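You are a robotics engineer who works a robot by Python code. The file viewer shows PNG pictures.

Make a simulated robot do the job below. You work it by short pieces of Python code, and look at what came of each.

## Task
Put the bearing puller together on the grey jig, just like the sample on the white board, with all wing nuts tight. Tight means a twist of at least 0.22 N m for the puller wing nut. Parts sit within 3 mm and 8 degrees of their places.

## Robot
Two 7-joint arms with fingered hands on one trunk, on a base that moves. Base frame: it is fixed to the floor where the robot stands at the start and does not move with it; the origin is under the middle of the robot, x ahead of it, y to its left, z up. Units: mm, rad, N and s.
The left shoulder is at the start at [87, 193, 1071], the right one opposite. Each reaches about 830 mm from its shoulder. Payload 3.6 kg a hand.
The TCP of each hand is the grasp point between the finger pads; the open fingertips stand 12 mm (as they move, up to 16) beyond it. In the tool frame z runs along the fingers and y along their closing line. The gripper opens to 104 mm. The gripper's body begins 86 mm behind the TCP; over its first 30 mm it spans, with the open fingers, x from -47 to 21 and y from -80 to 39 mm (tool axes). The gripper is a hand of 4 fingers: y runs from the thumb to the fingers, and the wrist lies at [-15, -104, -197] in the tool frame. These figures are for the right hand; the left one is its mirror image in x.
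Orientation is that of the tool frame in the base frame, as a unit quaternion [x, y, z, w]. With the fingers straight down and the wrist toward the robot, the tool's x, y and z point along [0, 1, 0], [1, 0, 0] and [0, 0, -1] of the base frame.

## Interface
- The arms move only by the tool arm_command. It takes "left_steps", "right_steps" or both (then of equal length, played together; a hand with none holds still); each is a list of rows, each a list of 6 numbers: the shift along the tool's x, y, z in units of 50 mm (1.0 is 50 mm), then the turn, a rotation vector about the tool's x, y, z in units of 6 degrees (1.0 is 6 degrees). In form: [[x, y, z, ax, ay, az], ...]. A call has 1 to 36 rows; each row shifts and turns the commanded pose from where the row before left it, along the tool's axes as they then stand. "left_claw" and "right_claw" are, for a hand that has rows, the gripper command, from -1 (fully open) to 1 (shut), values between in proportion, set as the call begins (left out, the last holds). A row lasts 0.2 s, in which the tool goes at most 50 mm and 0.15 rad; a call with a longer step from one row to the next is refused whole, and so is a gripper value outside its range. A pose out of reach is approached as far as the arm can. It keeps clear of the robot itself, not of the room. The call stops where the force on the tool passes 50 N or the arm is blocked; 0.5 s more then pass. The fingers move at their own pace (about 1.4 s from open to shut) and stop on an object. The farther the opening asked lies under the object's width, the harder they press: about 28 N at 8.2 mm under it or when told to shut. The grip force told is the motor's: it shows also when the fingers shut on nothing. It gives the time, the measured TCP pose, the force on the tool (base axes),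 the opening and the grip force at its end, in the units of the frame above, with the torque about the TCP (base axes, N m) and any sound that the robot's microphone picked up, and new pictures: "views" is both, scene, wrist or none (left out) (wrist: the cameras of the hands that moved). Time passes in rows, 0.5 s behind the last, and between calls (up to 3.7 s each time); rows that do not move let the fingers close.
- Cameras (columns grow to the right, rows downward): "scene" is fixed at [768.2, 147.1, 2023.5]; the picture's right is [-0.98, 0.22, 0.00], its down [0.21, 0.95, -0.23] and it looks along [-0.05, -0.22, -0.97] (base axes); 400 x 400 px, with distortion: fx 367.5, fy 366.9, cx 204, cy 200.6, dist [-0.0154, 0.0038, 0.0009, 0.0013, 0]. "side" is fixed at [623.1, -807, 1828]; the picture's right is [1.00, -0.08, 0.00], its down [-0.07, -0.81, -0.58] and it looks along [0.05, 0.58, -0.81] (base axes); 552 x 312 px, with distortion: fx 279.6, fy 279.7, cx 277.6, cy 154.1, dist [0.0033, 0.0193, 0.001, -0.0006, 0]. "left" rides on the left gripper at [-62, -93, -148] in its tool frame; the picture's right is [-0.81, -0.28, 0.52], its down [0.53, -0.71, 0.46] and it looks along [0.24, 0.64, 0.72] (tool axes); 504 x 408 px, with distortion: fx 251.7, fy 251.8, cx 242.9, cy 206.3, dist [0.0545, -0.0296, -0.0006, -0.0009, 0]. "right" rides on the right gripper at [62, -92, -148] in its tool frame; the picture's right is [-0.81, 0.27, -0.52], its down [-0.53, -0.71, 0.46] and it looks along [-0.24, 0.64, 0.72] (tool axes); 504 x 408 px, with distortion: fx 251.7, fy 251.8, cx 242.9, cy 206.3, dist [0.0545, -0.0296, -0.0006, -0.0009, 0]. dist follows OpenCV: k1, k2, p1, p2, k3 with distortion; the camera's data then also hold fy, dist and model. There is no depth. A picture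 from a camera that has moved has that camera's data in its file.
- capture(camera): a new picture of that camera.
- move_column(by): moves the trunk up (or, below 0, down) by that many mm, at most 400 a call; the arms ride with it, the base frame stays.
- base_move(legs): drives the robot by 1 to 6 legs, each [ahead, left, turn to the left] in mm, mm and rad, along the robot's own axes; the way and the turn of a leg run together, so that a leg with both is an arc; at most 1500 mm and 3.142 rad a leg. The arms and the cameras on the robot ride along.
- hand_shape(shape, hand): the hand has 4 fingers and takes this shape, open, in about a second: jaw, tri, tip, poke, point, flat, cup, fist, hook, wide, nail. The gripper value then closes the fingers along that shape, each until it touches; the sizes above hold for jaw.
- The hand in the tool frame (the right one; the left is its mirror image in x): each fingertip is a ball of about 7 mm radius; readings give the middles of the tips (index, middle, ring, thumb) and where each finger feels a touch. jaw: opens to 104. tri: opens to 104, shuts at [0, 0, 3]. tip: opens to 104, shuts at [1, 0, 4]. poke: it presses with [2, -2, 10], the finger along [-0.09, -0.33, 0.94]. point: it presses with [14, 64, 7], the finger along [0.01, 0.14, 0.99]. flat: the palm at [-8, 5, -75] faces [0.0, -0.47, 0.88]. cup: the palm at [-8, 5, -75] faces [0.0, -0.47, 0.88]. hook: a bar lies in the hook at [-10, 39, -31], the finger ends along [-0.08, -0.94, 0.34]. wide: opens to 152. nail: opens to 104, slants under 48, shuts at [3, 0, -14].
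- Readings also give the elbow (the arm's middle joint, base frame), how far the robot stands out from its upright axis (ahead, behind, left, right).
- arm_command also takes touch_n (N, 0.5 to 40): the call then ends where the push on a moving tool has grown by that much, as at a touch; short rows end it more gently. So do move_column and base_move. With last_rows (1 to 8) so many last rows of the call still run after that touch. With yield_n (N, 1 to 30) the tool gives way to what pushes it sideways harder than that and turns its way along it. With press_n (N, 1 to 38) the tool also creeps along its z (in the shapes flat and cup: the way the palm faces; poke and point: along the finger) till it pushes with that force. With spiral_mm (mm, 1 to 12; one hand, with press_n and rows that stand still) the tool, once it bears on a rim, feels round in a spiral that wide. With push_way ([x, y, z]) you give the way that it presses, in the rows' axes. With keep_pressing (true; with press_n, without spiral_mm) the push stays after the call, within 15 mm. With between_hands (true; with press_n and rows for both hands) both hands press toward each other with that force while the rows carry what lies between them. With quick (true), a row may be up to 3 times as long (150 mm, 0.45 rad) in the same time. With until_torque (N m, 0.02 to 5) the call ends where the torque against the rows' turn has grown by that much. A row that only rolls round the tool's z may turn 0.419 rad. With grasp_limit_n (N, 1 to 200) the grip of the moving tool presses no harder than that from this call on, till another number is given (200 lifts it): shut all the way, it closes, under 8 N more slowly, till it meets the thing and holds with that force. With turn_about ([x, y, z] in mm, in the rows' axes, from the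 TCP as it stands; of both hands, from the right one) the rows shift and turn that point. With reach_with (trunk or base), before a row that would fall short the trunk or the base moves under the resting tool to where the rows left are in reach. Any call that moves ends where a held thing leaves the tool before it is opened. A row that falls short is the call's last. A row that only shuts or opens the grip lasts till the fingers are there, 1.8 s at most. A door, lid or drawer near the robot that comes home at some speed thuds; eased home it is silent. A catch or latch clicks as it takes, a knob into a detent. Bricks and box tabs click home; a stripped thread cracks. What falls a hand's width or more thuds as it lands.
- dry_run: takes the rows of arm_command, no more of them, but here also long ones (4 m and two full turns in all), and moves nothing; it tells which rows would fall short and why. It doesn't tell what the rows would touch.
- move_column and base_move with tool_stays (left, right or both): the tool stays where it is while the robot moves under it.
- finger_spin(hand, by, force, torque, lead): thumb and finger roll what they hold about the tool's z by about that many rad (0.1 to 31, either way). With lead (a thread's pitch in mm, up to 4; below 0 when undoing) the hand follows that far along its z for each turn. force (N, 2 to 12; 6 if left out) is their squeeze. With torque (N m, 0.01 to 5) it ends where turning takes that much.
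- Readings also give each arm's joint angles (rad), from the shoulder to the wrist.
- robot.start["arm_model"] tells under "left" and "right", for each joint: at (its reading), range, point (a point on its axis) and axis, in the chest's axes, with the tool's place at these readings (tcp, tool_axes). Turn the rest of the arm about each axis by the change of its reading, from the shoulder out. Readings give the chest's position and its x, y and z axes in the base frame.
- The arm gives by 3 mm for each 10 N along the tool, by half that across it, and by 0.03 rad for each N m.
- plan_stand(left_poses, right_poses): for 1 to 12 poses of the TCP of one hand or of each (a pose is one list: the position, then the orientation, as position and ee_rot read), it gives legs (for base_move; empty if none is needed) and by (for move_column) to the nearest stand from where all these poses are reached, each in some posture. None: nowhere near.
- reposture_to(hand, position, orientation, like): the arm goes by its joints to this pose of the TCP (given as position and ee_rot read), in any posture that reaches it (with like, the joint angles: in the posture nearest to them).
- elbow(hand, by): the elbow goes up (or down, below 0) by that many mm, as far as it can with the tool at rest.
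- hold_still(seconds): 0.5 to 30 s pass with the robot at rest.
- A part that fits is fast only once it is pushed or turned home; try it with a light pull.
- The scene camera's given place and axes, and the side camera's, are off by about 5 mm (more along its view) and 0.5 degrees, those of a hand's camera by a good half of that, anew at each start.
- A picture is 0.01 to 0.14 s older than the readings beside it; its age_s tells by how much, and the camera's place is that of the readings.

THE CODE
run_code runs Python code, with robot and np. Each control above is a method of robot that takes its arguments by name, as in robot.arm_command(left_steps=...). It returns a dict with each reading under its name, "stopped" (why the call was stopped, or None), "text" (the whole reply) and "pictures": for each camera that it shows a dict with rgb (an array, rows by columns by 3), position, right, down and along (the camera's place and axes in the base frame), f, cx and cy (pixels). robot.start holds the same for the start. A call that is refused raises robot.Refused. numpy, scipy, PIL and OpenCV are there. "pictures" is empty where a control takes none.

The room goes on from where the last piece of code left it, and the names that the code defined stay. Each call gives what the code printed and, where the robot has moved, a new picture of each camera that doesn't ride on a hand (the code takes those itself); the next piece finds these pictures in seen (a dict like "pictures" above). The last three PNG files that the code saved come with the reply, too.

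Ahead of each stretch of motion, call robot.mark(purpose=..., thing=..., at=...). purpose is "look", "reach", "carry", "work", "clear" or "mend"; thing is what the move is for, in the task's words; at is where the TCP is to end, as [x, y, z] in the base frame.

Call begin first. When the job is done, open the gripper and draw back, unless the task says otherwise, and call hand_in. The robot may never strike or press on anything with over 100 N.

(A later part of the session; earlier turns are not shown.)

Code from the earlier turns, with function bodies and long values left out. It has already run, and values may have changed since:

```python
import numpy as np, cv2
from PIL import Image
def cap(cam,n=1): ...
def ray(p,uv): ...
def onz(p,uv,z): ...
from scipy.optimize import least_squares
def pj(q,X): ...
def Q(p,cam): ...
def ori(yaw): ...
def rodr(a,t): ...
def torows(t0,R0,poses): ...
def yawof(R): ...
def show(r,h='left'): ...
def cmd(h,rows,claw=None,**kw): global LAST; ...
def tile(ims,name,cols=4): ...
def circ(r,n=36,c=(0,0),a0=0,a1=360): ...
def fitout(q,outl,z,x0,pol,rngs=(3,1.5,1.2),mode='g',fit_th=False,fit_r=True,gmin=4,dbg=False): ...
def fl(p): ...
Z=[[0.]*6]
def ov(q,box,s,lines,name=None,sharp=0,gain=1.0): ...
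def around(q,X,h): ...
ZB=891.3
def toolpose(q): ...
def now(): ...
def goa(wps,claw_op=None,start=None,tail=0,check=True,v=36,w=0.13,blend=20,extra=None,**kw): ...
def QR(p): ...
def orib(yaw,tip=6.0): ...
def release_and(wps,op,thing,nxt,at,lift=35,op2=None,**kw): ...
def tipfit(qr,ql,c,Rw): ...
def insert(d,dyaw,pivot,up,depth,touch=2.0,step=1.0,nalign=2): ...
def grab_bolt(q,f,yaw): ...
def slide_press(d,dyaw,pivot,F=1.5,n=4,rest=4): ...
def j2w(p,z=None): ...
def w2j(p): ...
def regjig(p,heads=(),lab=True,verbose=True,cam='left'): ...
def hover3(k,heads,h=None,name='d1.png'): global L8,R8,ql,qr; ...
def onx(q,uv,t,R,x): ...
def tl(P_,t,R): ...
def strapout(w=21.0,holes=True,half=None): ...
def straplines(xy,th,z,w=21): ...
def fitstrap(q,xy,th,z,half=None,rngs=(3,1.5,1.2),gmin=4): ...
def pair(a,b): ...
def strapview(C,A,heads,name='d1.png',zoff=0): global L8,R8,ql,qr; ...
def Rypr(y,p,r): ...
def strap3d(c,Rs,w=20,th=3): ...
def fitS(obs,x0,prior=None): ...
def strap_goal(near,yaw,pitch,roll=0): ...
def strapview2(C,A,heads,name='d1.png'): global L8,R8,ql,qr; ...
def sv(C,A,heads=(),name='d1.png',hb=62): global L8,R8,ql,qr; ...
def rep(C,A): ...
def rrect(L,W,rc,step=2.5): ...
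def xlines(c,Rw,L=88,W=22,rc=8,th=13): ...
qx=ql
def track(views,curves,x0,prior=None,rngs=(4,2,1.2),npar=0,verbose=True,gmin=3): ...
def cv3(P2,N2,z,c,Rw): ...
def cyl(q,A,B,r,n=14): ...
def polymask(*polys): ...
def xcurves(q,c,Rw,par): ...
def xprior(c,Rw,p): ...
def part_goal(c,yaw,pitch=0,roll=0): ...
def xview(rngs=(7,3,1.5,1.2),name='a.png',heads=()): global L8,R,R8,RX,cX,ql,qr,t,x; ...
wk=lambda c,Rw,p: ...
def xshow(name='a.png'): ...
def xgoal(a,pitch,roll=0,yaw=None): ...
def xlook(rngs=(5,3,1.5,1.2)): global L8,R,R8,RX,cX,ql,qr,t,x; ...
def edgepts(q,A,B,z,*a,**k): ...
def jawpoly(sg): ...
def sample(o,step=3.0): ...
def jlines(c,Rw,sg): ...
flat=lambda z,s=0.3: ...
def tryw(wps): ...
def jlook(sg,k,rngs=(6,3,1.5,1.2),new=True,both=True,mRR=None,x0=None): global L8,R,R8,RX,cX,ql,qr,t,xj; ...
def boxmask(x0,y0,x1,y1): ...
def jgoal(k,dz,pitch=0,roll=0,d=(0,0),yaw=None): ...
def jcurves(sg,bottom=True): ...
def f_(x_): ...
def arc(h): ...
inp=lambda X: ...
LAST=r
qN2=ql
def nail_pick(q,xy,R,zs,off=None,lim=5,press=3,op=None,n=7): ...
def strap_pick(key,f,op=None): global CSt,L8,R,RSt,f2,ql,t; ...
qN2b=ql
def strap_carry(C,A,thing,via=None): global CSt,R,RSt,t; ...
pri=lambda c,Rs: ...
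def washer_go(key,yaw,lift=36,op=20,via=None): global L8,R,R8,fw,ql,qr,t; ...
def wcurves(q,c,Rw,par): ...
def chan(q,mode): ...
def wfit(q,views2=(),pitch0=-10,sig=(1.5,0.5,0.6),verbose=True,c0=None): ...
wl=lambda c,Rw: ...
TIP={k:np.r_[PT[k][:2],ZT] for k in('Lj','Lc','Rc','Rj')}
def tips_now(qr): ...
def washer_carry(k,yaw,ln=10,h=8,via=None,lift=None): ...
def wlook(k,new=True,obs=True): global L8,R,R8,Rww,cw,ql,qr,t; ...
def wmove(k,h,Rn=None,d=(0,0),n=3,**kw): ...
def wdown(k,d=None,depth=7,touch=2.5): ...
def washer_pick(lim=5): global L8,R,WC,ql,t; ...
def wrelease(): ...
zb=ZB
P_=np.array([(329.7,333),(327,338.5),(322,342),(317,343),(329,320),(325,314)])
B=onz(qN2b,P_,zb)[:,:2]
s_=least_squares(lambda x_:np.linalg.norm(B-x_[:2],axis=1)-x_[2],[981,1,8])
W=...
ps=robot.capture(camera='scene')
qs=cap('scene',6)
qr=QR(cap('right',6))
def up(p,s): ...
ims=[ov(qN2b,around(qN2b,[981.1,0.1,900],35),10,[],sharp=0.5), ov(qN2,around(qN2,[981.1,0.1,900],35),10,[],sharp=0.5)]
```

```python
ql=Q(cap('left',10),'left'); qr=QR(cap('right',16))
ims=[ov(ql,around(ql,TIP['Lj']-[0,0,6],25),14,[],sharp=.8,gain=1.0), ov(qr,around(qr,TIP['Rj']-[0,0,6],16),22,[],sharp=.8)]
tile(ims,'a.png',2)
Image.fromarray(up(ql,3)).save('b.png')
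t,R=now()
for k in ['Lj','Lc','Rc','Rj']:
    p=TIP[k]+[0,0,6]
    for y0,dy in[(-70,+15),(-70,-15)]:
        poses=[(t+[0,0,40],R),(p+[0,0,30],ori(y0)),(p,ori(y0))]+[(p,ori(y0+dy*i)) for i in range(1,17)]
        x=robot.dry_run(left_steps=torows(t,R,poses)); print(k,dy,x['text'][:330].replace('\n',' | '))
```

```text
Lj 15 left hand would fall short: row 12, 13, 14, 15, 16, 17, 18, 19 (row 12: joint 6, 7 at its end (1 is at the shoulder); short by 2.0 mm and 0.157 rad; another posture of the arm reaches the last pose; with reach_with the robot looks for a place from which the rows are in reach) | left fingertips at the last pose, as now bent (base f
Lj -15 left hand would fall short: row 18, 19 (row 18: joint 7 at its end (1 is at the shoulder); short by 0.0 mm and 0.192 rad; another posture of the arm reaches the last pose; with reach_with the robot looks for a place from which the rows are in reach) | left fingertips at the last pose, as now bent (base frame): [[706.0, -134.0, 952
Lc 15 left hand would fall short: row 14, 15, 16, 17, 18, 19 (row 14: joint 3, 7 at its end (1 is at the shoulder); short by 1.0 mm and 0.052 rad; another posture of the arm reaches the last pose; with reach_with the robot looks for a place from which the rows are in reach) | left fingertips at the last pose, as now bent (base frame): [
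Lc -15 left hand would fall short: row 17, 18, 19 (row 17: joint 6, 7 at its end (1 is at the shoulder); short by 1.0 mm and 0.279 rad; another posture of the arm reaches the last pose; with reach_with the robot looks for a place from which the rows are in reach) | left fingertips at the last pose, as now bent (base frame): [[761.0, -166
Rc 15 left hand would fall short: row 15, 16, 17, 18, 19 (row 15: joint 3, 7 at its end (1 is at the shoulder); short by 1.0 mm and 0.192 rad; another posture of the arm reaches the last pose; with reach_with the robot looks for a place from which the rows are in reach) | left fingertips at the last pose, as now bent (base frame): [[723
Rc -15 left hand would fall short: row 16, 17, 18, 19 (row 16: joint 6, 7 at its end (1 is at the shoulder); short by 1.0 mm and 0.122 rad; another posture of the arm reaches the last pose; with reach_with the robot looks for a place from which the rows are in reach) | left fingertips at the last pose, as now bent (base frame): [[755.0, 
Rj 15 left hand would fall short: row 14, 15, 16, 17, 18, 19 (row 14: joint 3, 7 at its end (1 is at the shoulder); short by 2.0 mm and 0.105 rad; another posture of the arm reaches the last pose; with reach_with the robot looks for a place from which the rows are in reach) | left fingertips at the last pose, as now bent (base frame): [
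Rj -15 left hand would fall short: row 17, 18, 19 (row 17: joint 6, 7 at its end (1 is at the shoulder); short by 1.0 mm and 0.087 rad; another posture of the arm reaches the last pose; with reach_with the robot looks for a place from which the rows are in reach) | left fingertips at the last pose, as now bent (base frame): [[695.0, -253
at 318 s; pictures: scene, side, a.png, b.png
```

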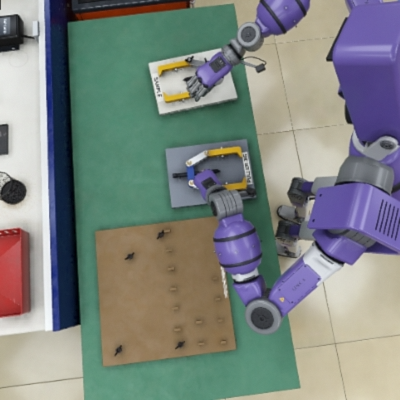

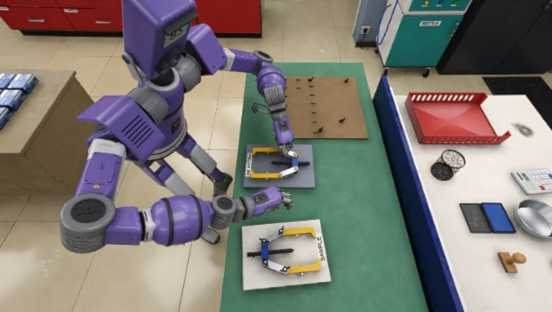

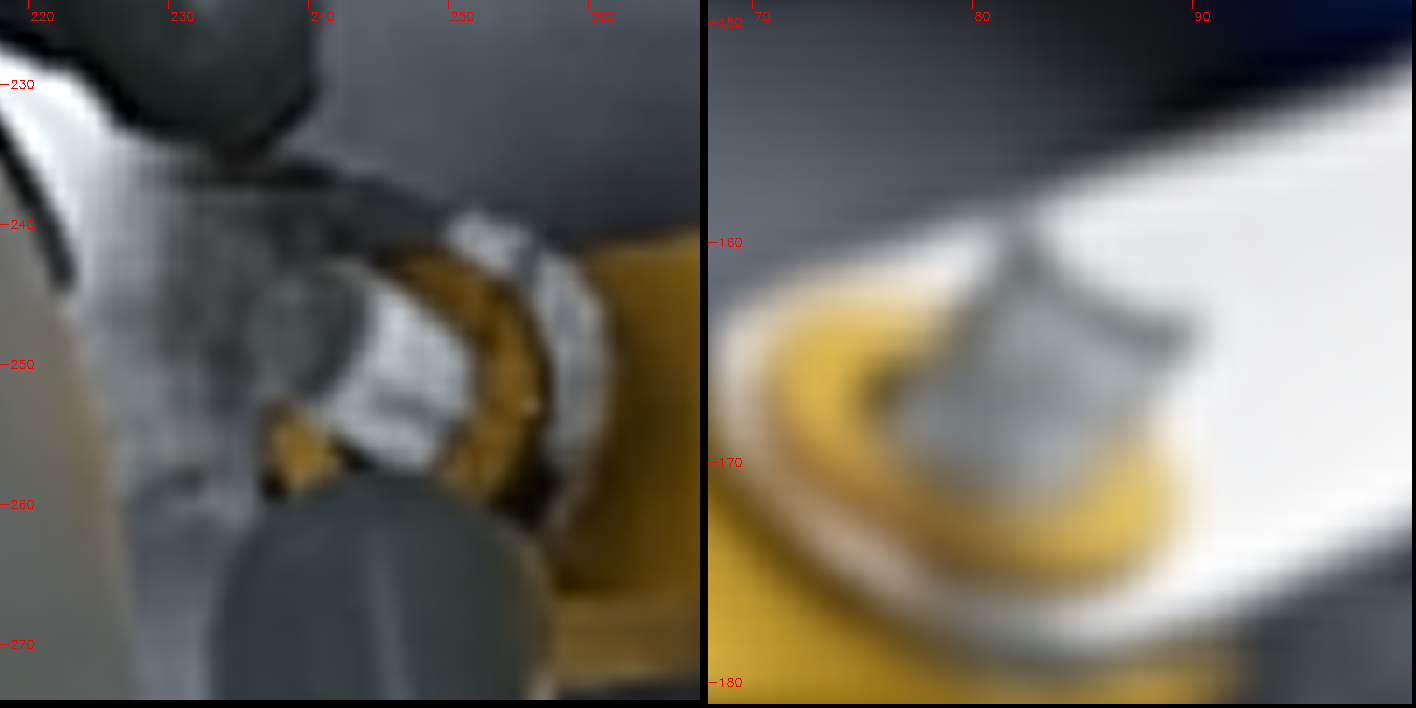

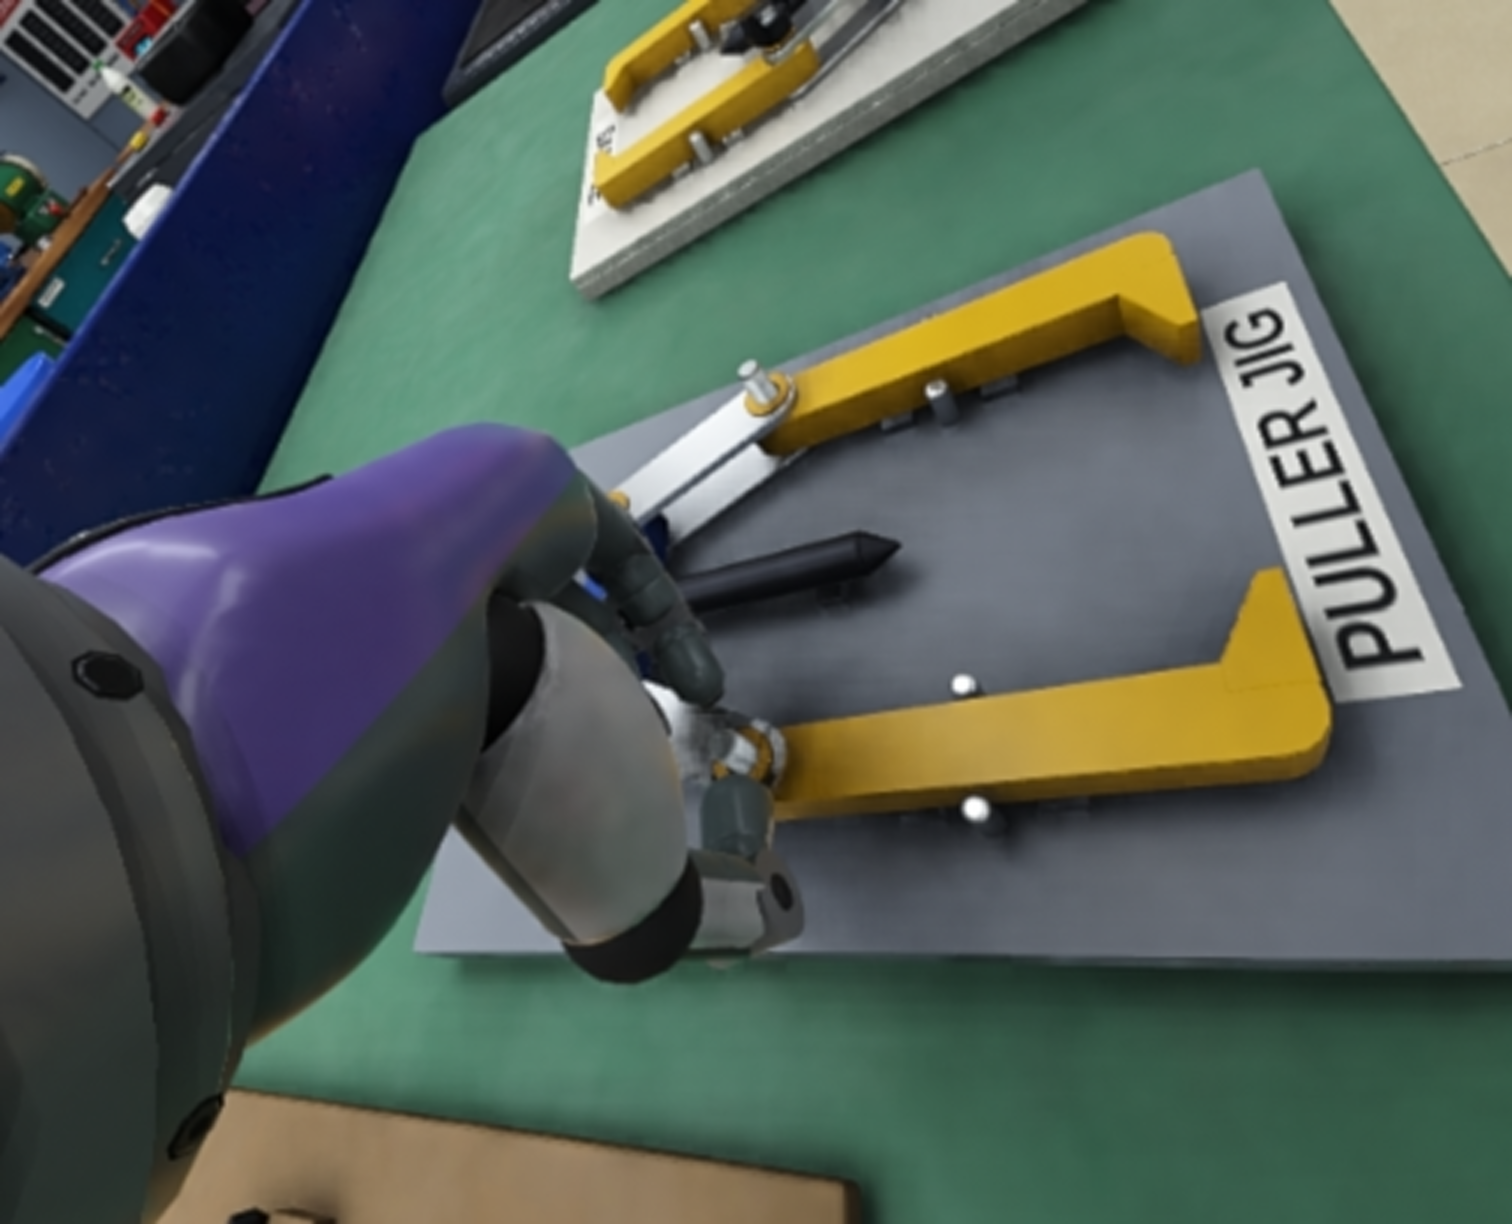

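```python
NUT={'N1':(876,-44,47),'N2':(981.1,0.1,24.3),'N3':(1061,259,50),'N4':(883,283,30)}
t,R=now()
for k,(x,y,a) in NUT.items():
    print(k,end=' '); tryw([(t+[0,0,45],R),(np.array([x,y,950.]),ori(a-90)),(np.array([x,y,ZB+10]),ori(a-90))])
x,y,a=NUT['N1']
robot.mark(purpose='reach',thing='wing nut',at=[x,y,ZB+11])
r=goa([(t+[0,0,42],R),(np.array([x-20,y-12,955.]),ori(a-90)),(np.array([x,y,930.]),ori(a-90))],v=44,w=0.145,blend=22)
r=robot.hand_shape(shape='tip',hand='left'); LAST=r; show(r); print(r['left_fingertips'])
L8=cap('left',8); ql=Q(L8,'left'); t,R=toolpose(ql); qN1=ql
tile([ov(ql,around(ql,[x,y,900],35),12,[],sharp=.5,gain=1.3),cv2.resize(ql['rgb'],None,fx=2,fy=2)],'a.png',2)
```

```text
N1 5 every row is in reach | left fingertips at the last pose, as now bent (base frame): [[889.0, -58.0, 915.0], [879.0, -34.0, 948.0], [888.0, -20.0, 956.0], [861.0, -32.0, 915.0]]
N2 7 every row is in reach | left fingertips at the last pose, as now bent (base frame): [[987.0, -17.0, 915.0], [988.0, 8.0, 948.0], [1001.0, 18.0, 956.0], [972.0, 17.0, 915.0]]
N3 9 left hand would fall short: row 8, 9 (row 8: the arm is stretched; short by 42.0 mm and 0.035 rad; no clear posture reaches the last pose from here; it does with the base 71.0 mm ahead and 71.0 to the left; it does with the tool turned by [0.401, -0.332, 0.0] rad about the base axes; with reach_with the robot looks for a place from which the rows are in reach) | left fingertips at the last pose, as now bent (base frame): [[1074.0, 246.0, 914.0], [1063.0, 270.0, 948.0], [1071.0, 284.0, 956.0], [1045.0, 271.0, 915.0]]
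N4 8 every row is in reach | left fingertips at the last pose, as now bent (base frame): [[891.0, 266.0, 914.0], [889.0, 292.0, 948.0], [901.0, 303.0, 956.0], [872.0, 299.0, 915.0]]
left t 319.7 [874.4 -45.2 930.2] yaw -42.9 tilt [-0.07 -0.41] F [0.6, -0.7, -0.1] T [0.04, 0.02, 0.0] open 22.3 grip 0.0 | left joints allow a turn about the tool's z of: [2.967, -2.618]
left t 320.6 [874.6 -45.5 930.4] yaw -42.9 tilt [-0.07 -0.41] F [-0.2, 0.7, -0.7] T [-0.01, -0.01, -0.06] open 91.4 grip 0.0 | 
[[-0.2, 56.4, 3.2], [9.3, -3.8, -47.3], [24.9, -6.4, -55.5], [-1.3, -56.9, 2.2]]
at 321 s; pictures: scene, side
```

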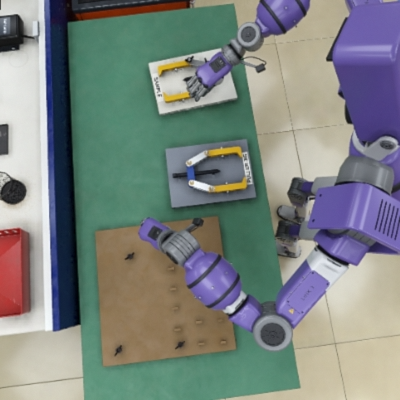

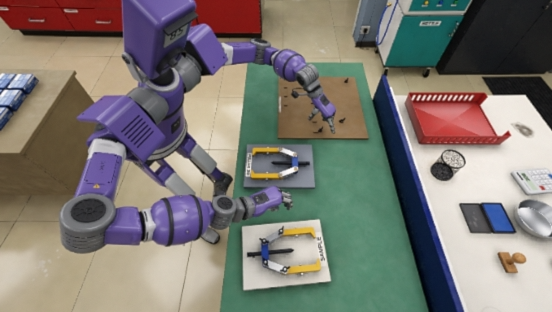

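```python
tile([ov(ql,around(ql,[x,y,900],35),12,[],sharp=.5,gain=1.3),cv2.resize(ql['rgb'],None,fx=1.8,fy=1.8)],'a.png',2)
qs=cap('scene',8)
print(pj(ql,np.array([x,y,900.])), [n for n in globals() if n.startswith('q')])
```

```text
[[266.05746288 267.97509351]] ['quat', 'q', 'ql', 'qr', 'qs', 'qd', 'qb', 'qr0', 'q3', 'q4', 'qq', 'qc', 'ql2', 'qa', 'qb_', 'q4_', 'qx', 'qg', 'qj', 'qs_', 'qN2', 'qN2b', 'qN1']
at 323 s; pictures: a.png
```

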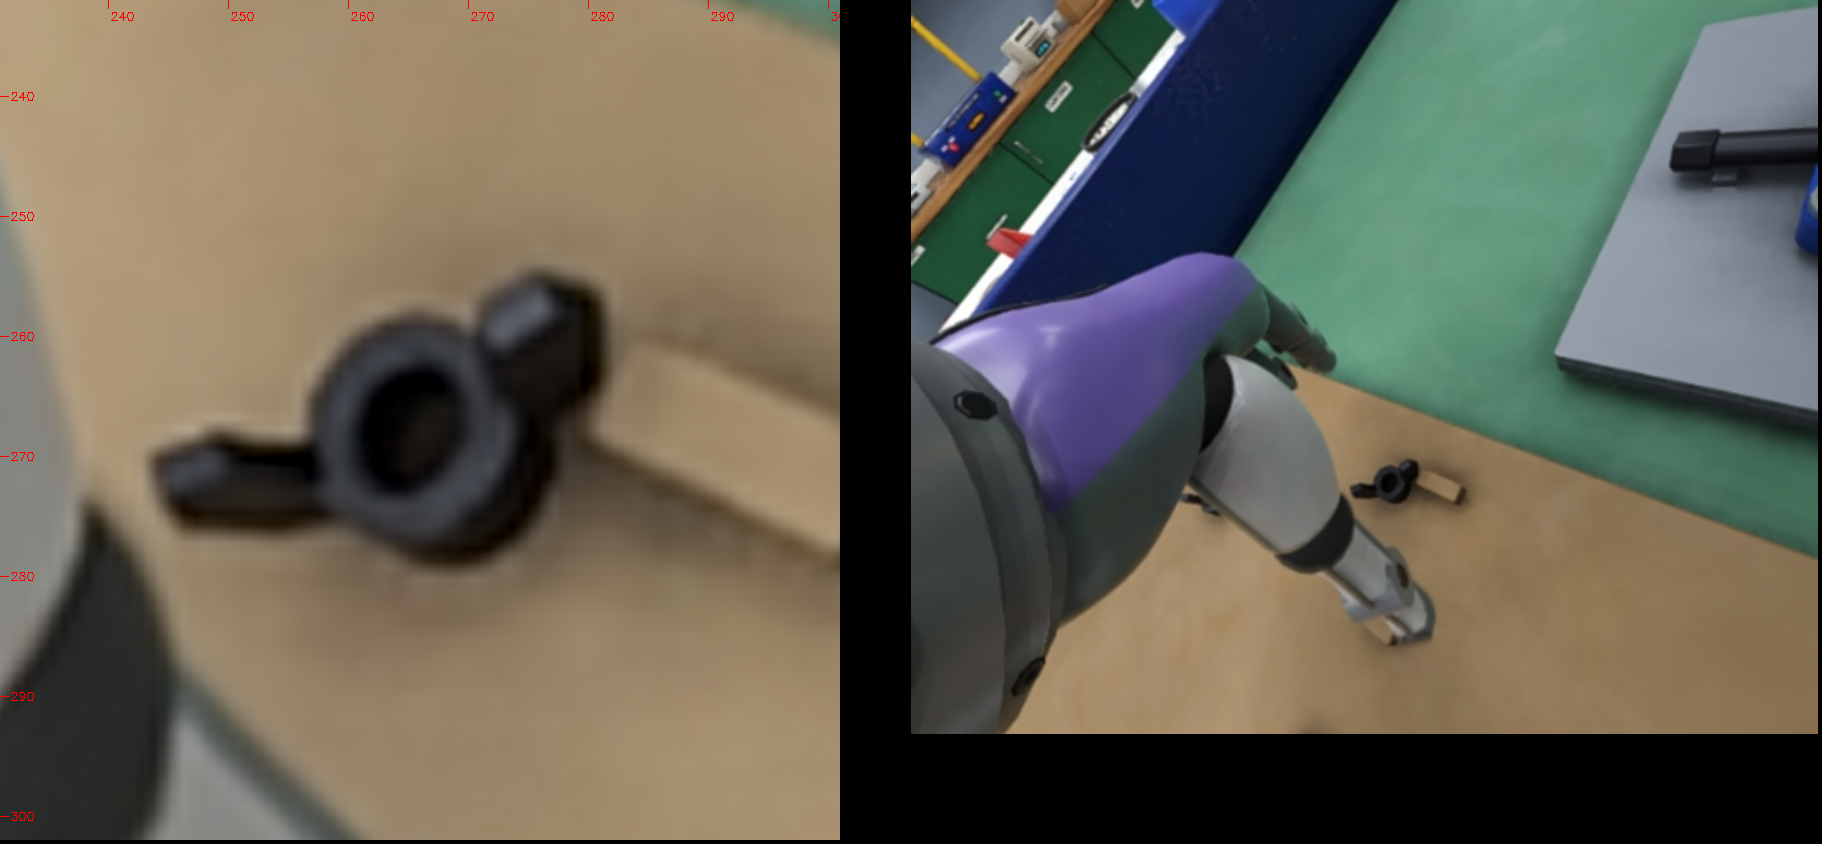

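```python
from scipy.ndimage import gaussian_filter
NS=dict(h=8.,rh=8.,rb=4.5,th=1.7,poly=[(6,1.0),(9,1.5),(17.5,10),(15.6,16.5),(10.5,16.5),(6,8)])
def nut_rays(q,box,ss=4):
    x0,y0,x1,y1=box; u=(np.arange((x1-x0)*ss)+.5)/ss-.5+x0; v=(np.arange((y1-y0)*ss)+.5)/ss-.5+y0
    U,V=np.meshgrid(u,v); return ray(q,np.c_[U.ravel(),V.ravel()]),U.shape
def nut_render(o,D,c,Rw,S):
    """labels: 0 none, 1 side, 2 top, 3 bore"""
    o=Rw.T@(o-c); D=D@Rw; n=len(D); best=np.full(n,np.inf); lab=np.zeros(n,np.int8)
    a=D[:,0]**2+D[:,1]**2; b=o[0]*D[:,0]+o[1]*D[:,1]; cc=o[0]**2+o[1]**2-S['rh']**2; ds=b*b-a*cc; ok=ds>0; sq=np.sqrt(np.maximum(ds,0))
    t0=(-b-sq)/a; t1=(-b+sq)/a; ta=(S['h']-o[2])/D[:,2]; tb=(0-o[2])/D[:,2]; tin=np.maximum(t0,ta); hit=ok&(tin<np.minimum(t1,tb))
    top=hit&(ta>=t0); P=o[:2]+D[:,:2]*ta[:,None]; bore=top&((P**2).sum(1)<S['rb']**2)
    best[hit]=tin[hit]; lab[hit]=1; lab[top]=2; lab[bore]=3
    pl=np.array(S['poly'],float)
    for s in(1,-1):
        N=[[0,1,0],[0,-1,0]]; d=[S['th'],S['th']]
        for i in range(len(pl)):
            e=pl[(i+1)%len(pl)]-pl[i]; nn=np.array([e[1],-e[0]])/np.linalg.norm(e); N.append([s*nn[0],0,nn[1]]); d.append(nn@pl[i])
        N=np.array(N,float); d=np.array(d); den=D@N.T; tt=(d-N@o)/np.where(np.abs(den)<1e-9,1e-9,den)
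        te=np.where(den<0,tt,-np.inf); k=te.argmax(1); tin=te.max(1); tout=np.where(den>=0,tt,np.inf).min(1); h=(tin<tout)&(tin<best)
        best[h]=tin[h]; lab[h]=np.where(N[k[h],2]>0.9,2,1)
    return lab
def nut_view(q,X,hw,ss=4,mask=None,sig=0.62):
    box=around(q,X,hw); box=(max(box[0],0),max(box[1],0),min(box[2],504),min(box[3],408)); D,sh=nut_rays(q,box,ss); im=q['f32'][box[1]:box[3],box[0]:box[2]]
    return dict(q=q,box=box,D=D,sh=sh,ss=ss,im=im,mask=np.ones(im.shape[:2]) if mask is None else mask,sig=sig)
def nut_layers(V,c,Rw,S):
    lab=nut_render(V['q']['position'],V['D'],c,Rw,S).reshape(V['sh']); ss=V['ss']
    return [gaussian_filter((lab==k).reshape(V['sh'][0]//ss,ss,V['sh'][1]//ss,ss).mean((1,3)),V['sig']) for k in range(4)]
def nut_bg(V,c,Rw,S):
    L=nut_layers(V,c,Rw,S); g=V['im'][...,0]; out=cv2.erode((L[0]>0.97).astype(np.uint8),np.ones((3,3),np.uint8)).astype(float)*V['mask']
    V['bg']=gaussian_filter(g*out,2.)/(gaussian_filter(out,2.)+1e-6)
    V['w']=cv2.dilate((L[0]<0.9).astype(np.uint8),np.ones((5,5),np.uint8))*V['mask']
def nut_res(V,c,Rw,S,ret=False):
    L=nut_layers(V,c,Rw,S); g=V['im'][...,0]; w=V['w']>0; y=(g-L[0]*V['bg'])[w]; A=np.stack([l[w] for l in L[1:]],1); k=np.linalg.lstsq(A,y,rcond=None)[0]
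    if ret: return L[0]*V['bg']+sum(k[i]*L[i+1] for i in range(3))
    return (y-A@k)/8
def lm(f,x,st,it=8,loss=2.5):
    x=np.array(x,float); st=np.array(st,float); rho=lambda r:np.log1p((r/loss)**2).sum(); r=f(x); lam=1e-2
    for _ in range(it):
        J=np.stack([(f(x+st*e)-f(x-st*e))/2 for e in np.eye(len(x))],1); w=1/(1+(r/loss)**2); H=J.T@(J*w[:,None]); g=J.T@(r*w)
        for k in range(5):
            dx=-np.linalg.solve(H+lam*np.diag(np.diag(H))+1e-6*np.eye(len(x)),g); r2=f(x+dx*st)
            if rho(r2)<rho(r): x=x+dx*st; r=r2; lam/=3; break
            lam*=6
        else: break
    return x,np.sqrt(np.diag(np.linalg.pinv(H)))*st,np.sqrt((r**2).mean())
Rz=lambda a: rodr([0,0,1],np.radians(a))
def nutlines(c,Rw,S=None):
    S=S or NS; a=np.linspace(0,2*np.pi,40); L=[]
    for r,z in((S['rh'],0),(S['rh'],S['h']),(S['rb'],S['h'])): L.append((np.c_[r*np.cos(a),r*np.sin(a),0*a+z]@Rw.T+c,0))
    pl=np.array(S['poly']+S['poly'][:1],float)
    for s in(1,-1):
        for y in(-1,1): L.append((np.c_[s*pl[:,0],0*pl[:,0]+y*S['th'],pl[:,1]]@Rw.T+c,2))
    return L
views=[nut_view(qN1,[876,-44,900],27),nut_view(qN2b,[981.1,0.1,900],46),nut_view(qN2,[981.1,0.1,900],46),nut_view(qx,[876,-44,900],36)]
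P0=[[876,-44,47],[981.1,0.1,24.3],[981.1,0.1,24.3],[876,-44,47]]
for i,V in enumerate(views):
    for rep in range(3):
        nut_bg(V,np.r_[P0[i][:2],ZB],Rz(P0[i][2]),NS)
        P0[i],sd,rms=lm(lambda x:nut_res(V,np.r_[x[:2],ZB],Rz(x[2]),NS),P0[i],[.4,.4,1.5],it=4)
    print(P0[i].round(2),rms)
tile([ov(V['q'],V['box'],480/(V['box'][2]-V['box'][0]),nutlines(np.r_[p[:2],ZB],Rz(p[2])),gain=1.4) for V,p in zip(views,P0)],'a.png',4)
```

```text
[877.59 -44.06  42.12] 1.400539450568171
[9.8118e+02 1.2000e-01 2.4340e+01] 1.0019114433369296
[980.62   1.13  24.35] 1.0487669138662263
[876.42 -42.73  42.44] 1.2936598319752686
at 323 s; pictures: a.png
```

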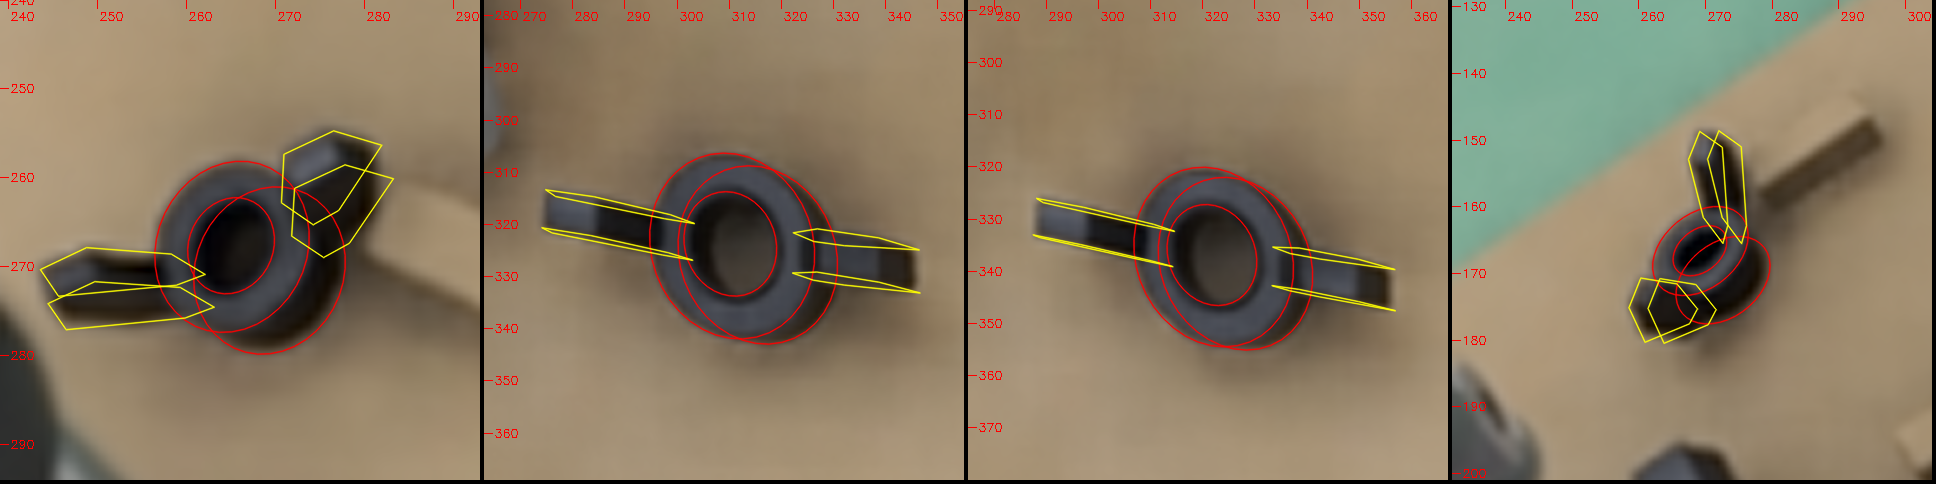

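```python
def mkS(p): return dict(h=p[0],rh=p[1],rb=p[2],th=p[3],poly=[(6.5,p[4]),(p[5],p[4]),(p[6],p[7]),(p[8],p[9]),(p[10],p[9]),(6.5,p[11])])
p0=[8,8,4.5,1.7,1.,9,16.8,12,15.6,16.5,10.5,8]
x=np.r_[p0,np.ravel(P0)]
def fS(x):
    S=mkS(x[:12]); return np.concatenate([nut_res(V,np.r_[x[12+3*i:14+3*i],ZB],Rz(x[14+3*i]),S) for i,V in enumerate(views)]+[(x[:12]-p0)/3])
import time; t_=time.time()
for rep in range(2):
    for i,V in enumerate(views): nut_bg(V,np.r_[x[12+3*i:14+3*i],ZB],Rz(x[14+3*i]),mkS(x[:12]))
    x,sd,rms=lm(fS,x,[.4,.2,.2,.2,.5,.5,.4,.5,.4,.4,.4,.5]+[.3,.3,1.2]*4,it=4)
    print(x.round(2),sd[:12].round(2),rms,time.time()-t_)
NS=mkS(x[:12]); xS=x
tile([ov(V['q'],V['box'],480/(V['box'][2]-V['box'][0]),nutlines(np.r_[x[12+3*i:14+3*i],ZB],Rz(x[14+3*i])),gain=1.4) for i,V in enumerate(views)],'a.png',4)
```

```text
[ 8.3800e+00  7.9600e+00  5.0900e+00  1.6800e+00  3.4000e-01  9.8000e+00
  1.7020e+01  1.0960e+01  1.5450e+01  1.6770e+01  1.0640e+01  8.3800e+00
  8.7753e+02 -4.4110e+01  4.2120e+01  9.8098e+02  4.0000e-02  2.4350e+01
  9.8046e+02  1.0700e+00  2.4350e+01  8.7648e+02 -4.2590e+01  4.2280e+01] [0.06 0.01 0.03 0.01 0.25 0.22 0.03 0.1  0.03 0.06 0.05 0.14] 0.9360925483646575 70.23426246643066
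[ 8.4100e+00  7.9600e+00  5.0900e+00  1.6700e+00  3.4000e-01  9.9400e+00
  1.6960e+01  1.0580e+01  1.5450e+01  1.6810e+01  1.0620e+01  8.4700e+00
  8.7751e+02 -4.4120e+01  4.2330e+01  9.8097e+02  3.0000e-02  2.4370e+01
  9.8045e+02  1.0600e+00  2.4370e+01  8.7649e+02 -4.2560e+01  4.2280e+01] [0.06 0.01 0.03 0.01 0.18 0.15 0.03 0.1  0.03 0.06 0.05 0.15] 0.9251865848792269 138.36314368247986
at 323 s; pictures: a.png
```

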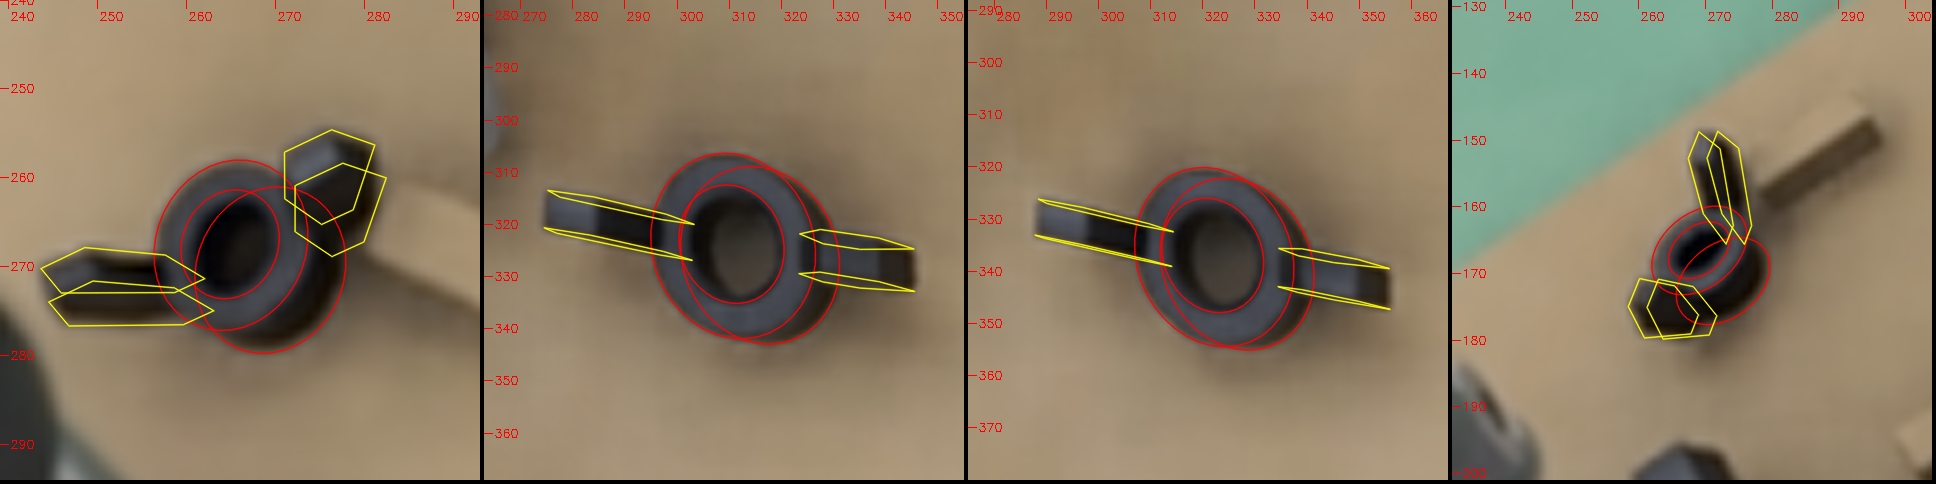

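```python
np.set_printoptions(suppress=True)
NS['rb']=5.0
def nut_fit_tray(q,p,mask=None,hw=22):
    V=nut_view(q,[p[0],p[1],900],hw,ss=3)
    if mask is not None: V['mask']=mask(V)
    for rep in range(3):
        nut_bg(V,np.r_[p[:2],ZB],Rz(p[2]),NS); p,sd,rms=lm(lambda x:nut_res(V,np.r_[x[:2],ZB],Rz(x[2]),NS),p,[.4,.4,1.5],it=3)
    print('nut',p.round(2),round(rms,2)); return p
def ballmask(tips,rad=8.5):
    def m(V):
        q=V['q']; tt,RR=toolpose(q); x0,y0,x1,y1=V['box']; M=np.ones((y1-y0,x1-x0),np.uint8)
        for i,dv in((0,[0,.45,-.9]),(3,[0,-.5,-.87])):
            for s in np.arange(0,30,2.):
                P=tt+RR@(np.array(tips[i])+s*np.array(dv)); u=pj(q,P)[0]; rr=(rad+s*.06)*q['f']/np.linalg.norm(P-q['position'])
                cv2.circle(M,(int(round(u[0]-x0)),int(round(u[1]-y0))),int(round(rr)),0,-1)
        return M.astype(float)
    return m
pn=xS[12:15].copy(); TM=np.array([-0.8,0,3.5])
t,R=toolpose(ql); R2=ori(pn[2]-90); p2=np.r_[pn[:2],ZB+7+4]-R2@TM
r=goa([(p2,R2)],26,start=(t,R),v=6); print(r['left_fingertips'])
L8=cap('left',8); ql=Q(L8,'left'); t,R=toolpose(ql); pn=nut_fit_tray(ql,pn,ballmask(r['left_fingertips']))
print('nut base in tool',(R.T@(np.r_[pn[:2],ZB]-t)).round(1),'yaw',yawof(R)+90)
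tips=t+np.array(r['left_fingertips'])@R.T
def ballline(q,P,rad=7):
    v=P-q['position']; v/=np.linalg.norm(v); a=np.cross(v,[0,0,1.]); a/=np.linalg.norm(a); b=np.cross(v,a); s=np.linspace(0,2*np.pi,30)[:,None]; return P+rad*(np.cos(s)*a+np.sin(s)*b)
tile([ov(ql,around(ql,np.r_[pn[:2],900],45),10,nutlines(np.r_[pn[:2],ZB],Rz(pn[2]))+[(ballline(ql,tips[i]),1) for i in(0,3)],sharp=.5,gain=1.3),cv2.resize(ql['rgb'],None,fx=1.8,fy=1.8)],'a.png',2)
```

```text
left t 327.4 [878.6 -41.2 902.9] yaw -47.5 tilt [0.21 0.08] F [0.4, 0.2, 1.2] T [-0.03, 0.02, 0.01] open 30.1 grip 2.5 | left joints allow a turn about the tool's z of: [2.793, -2.793]
[[-0.4, 19.1, 4.5], [9.3, -3.8, -47.3], [24.8, -8.1, -55.8], [-0.3, -24.8, 3.1]]
nut [877.64 -46.    43.19] 1.74
nut base in tool [-3.   2.3 12.7] yaw 42.410344484018495
at 327 s; pictures: scene, side, a.png
```

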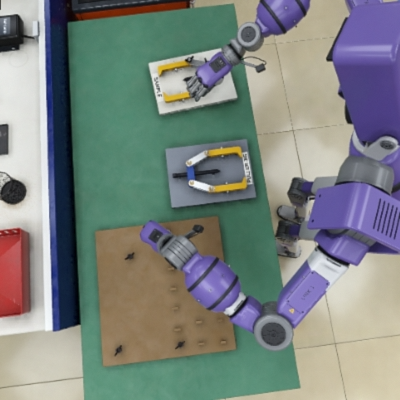

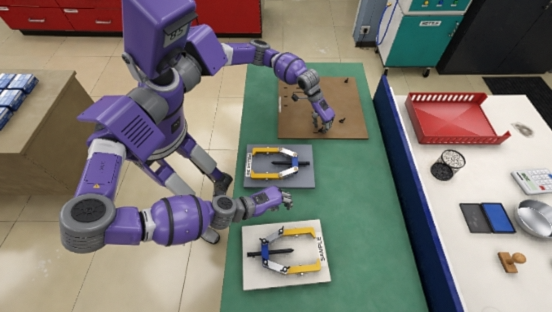

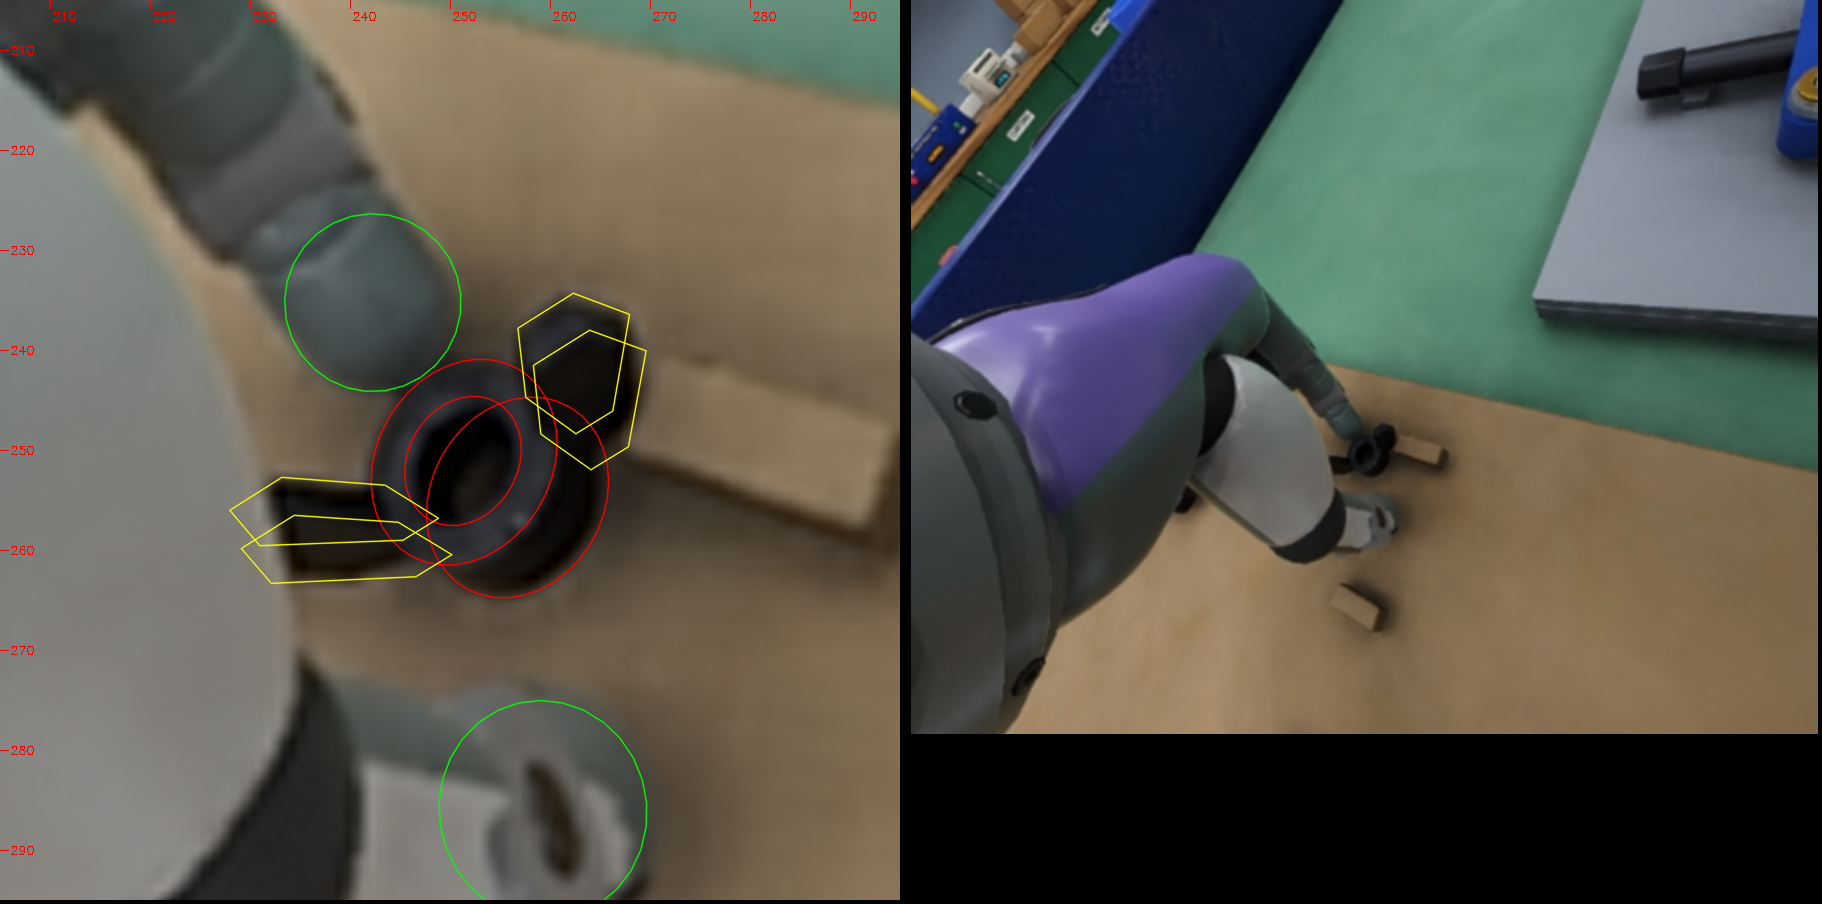

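```python
print(r['text'])
def handmask(V):
    x0,y0,x1,y1=V['box']; M=np.ones((408,504),np.uint8)
    cv2.fillPoly(M,[np.array([(0,180),(205,205),(222,222),(231,240),(235,256),(237,270),(270,270),(280,330),(0,408)],np.int32)],0)
    cv2.circle(M,(242,235),10,0,-1); cv2.circle(M,(236,225),11,0,-1)
    return M[y0:y1,x0:x1].astype(float)
pn=nut_fit_tray(ql,pn,handmask); print('nut base in tool',(R.T@(np.r_[pn[:2],ZB]-t)).round(1),'yaw',yawof(R)+90,t)
qr=QR(cap('right',10))
tile([ov(ql,around(ql,np.r_[pn[:2],900],45),10,nutlines(np.r_[pn[:2],ZB],Rz(pn[2])),sharp=.5,gain=1.3),ov(qr,around(qr,np.r_[pn[:2],915],35),13,[],sharp=.7,gain=1.3)],'a.png',2)
```

```text
t: 327.4
left_position: [878.6, -41.2, 902.9]
left_ee_rot: [0.932, 0.362, 0.002, 0.0]
left_force: [0.4, 0.2, 1.2]
left_ft_torque: [-0.03, 0.02, 0.01]
left_opening: 30.1
left_finger_force: 2.5
left_shape: tip
left_fingertips: [[-0.4, 19.1, 4.5], [9.3, -3.8, -47.3], [24.8, -8.1, -55.8], [-0.3, -24.8, 3.1]]
left_touch: [[-2.7, 19.3, 12.1], -, -, -]
left_joint angles: [0.833, 1.108, -0.429, 1.815, 1.066, -1.042, 0.154]
left_elbow: [634.8, 268.8, 1078.4]
right_position: [665.3, -427.5, 1000.9]
right_ee_rot: [0.515, 0.827, 0.142, 0.175]
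right_force: [0.5, 0.5, 0.2]
right_ft_torque: [-0.02, -0.03, -0.02]
right_opening: 13.0
right_finger_force: 0.1
right_shape: jaw
right_fingertips: [[6.1, 15.5, 3.8], [-10.7, 14.8, 5.1], [-26.4, 15.0, 0.1], [0.2, -15.5, 2.4]]
right_joint angles: [-0.728, 2.197, 0.796, 1.953, -0.087, 0.007, 1.567]
right_elbow: [253.4, -555.1, 1267.8]
left joints allow a turn about the tool's z of: [2.793, -2.793]
trunk travel left (down, up): [-438.0, 98.0]
robot x, y, heading: [264.2, -52.2, -0.551]
stands out: [582.0, 260.0, 541.0, 511.0]
chest position: [299.9, -76.7, 1213.9]
chest axes: [[0.7728, -0.478, -0.4175], [0.5261, 0.8505, 0.0], [0.3551, -0.2197, 0.9087]]
stops so far: 1
nut [877.85 -45.91  42.88] 0.79
nut base in tool [-2.8  2.4 12.7] yaw 42.410344484018495 [878.27491568 -42.23384811 903.98083431]
at 327 s; pictures: a.png
```

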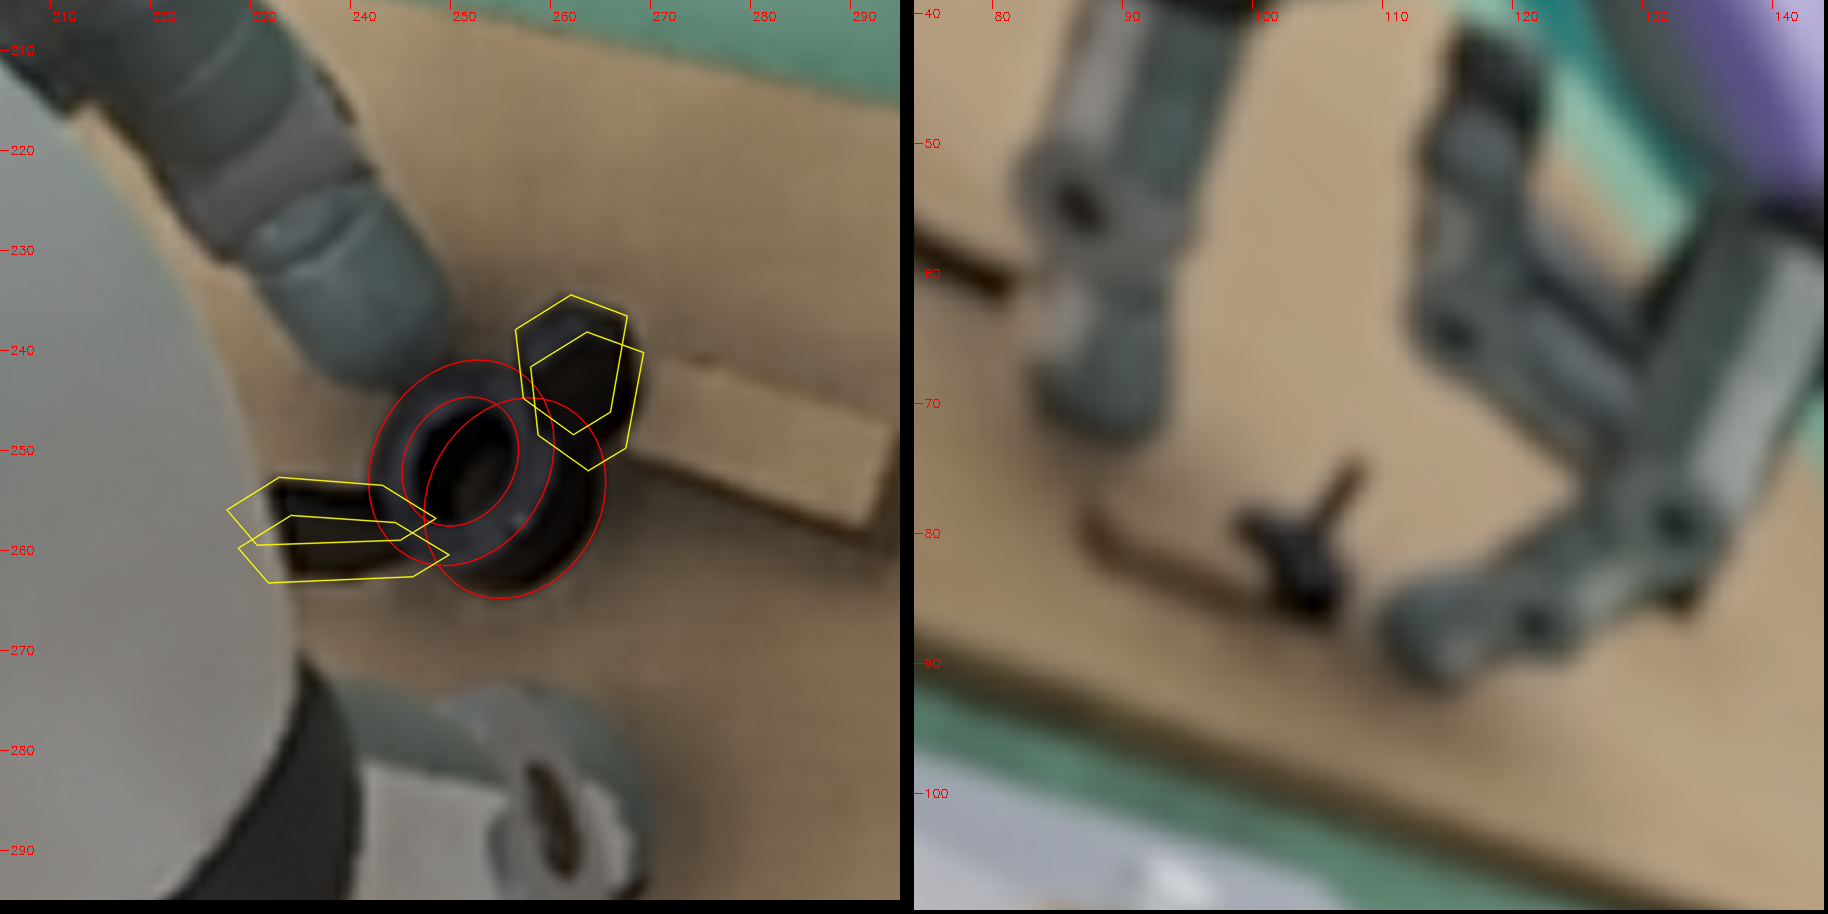

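```python
r=cmd('left',[[-2.2/50,2.0/50,0,0,0,0]]+Z*4,claw=1,grasp_limit_n=6); print(r['left_fingertips'],r.get('left_touch'),r.get('left_mean force'))
L8=cap('left',8); ql=Q(L8,'left'); t,R=toolpose(ql); qr=QR(cap('right',10)); print(t)
tips=t+np.array(r['left_fingertips'])@R.T
tile([ov(ql,around(ql,np.r_[pn[:2],900],45),10,nutlines(np.r_[pn[:2],ZB],Rz(pn[2]))+[(ballline(ql,tips[i]),1) for i in(0,3)],sharp=.5,gain=1.3),ov(qr,around(qr,np.r_[pn[:2],915],35),13,[],sharp=.7,gain=1.3)],'a.png',2)
```

```text
left t 328.9 [878.4 -45.2 901.9] yaw -47.5 tilt [0.21 0.08] F [-0.4, 0.1, 0.6] T [-0.01, -0.01, -0.01] open 13.9 grip 5.9 | left joints allow a turn about the tool's z of: [2.793, -2.793]
[[-1.2, 10.6, 4.0], [8.6, -4.5, -50.5], [25.7, -6.8, -59.5], [-0.9, -15.1, 3.2]] [[-0.2, 5.8, 4.4], None, None, [-1.4, -8.8, 4.6]] [-0.17, -0.01, 0.13]
[877.98194621 -44.56418816 903.39384402]
at 329 s; pictures: scene, side, a.png
```

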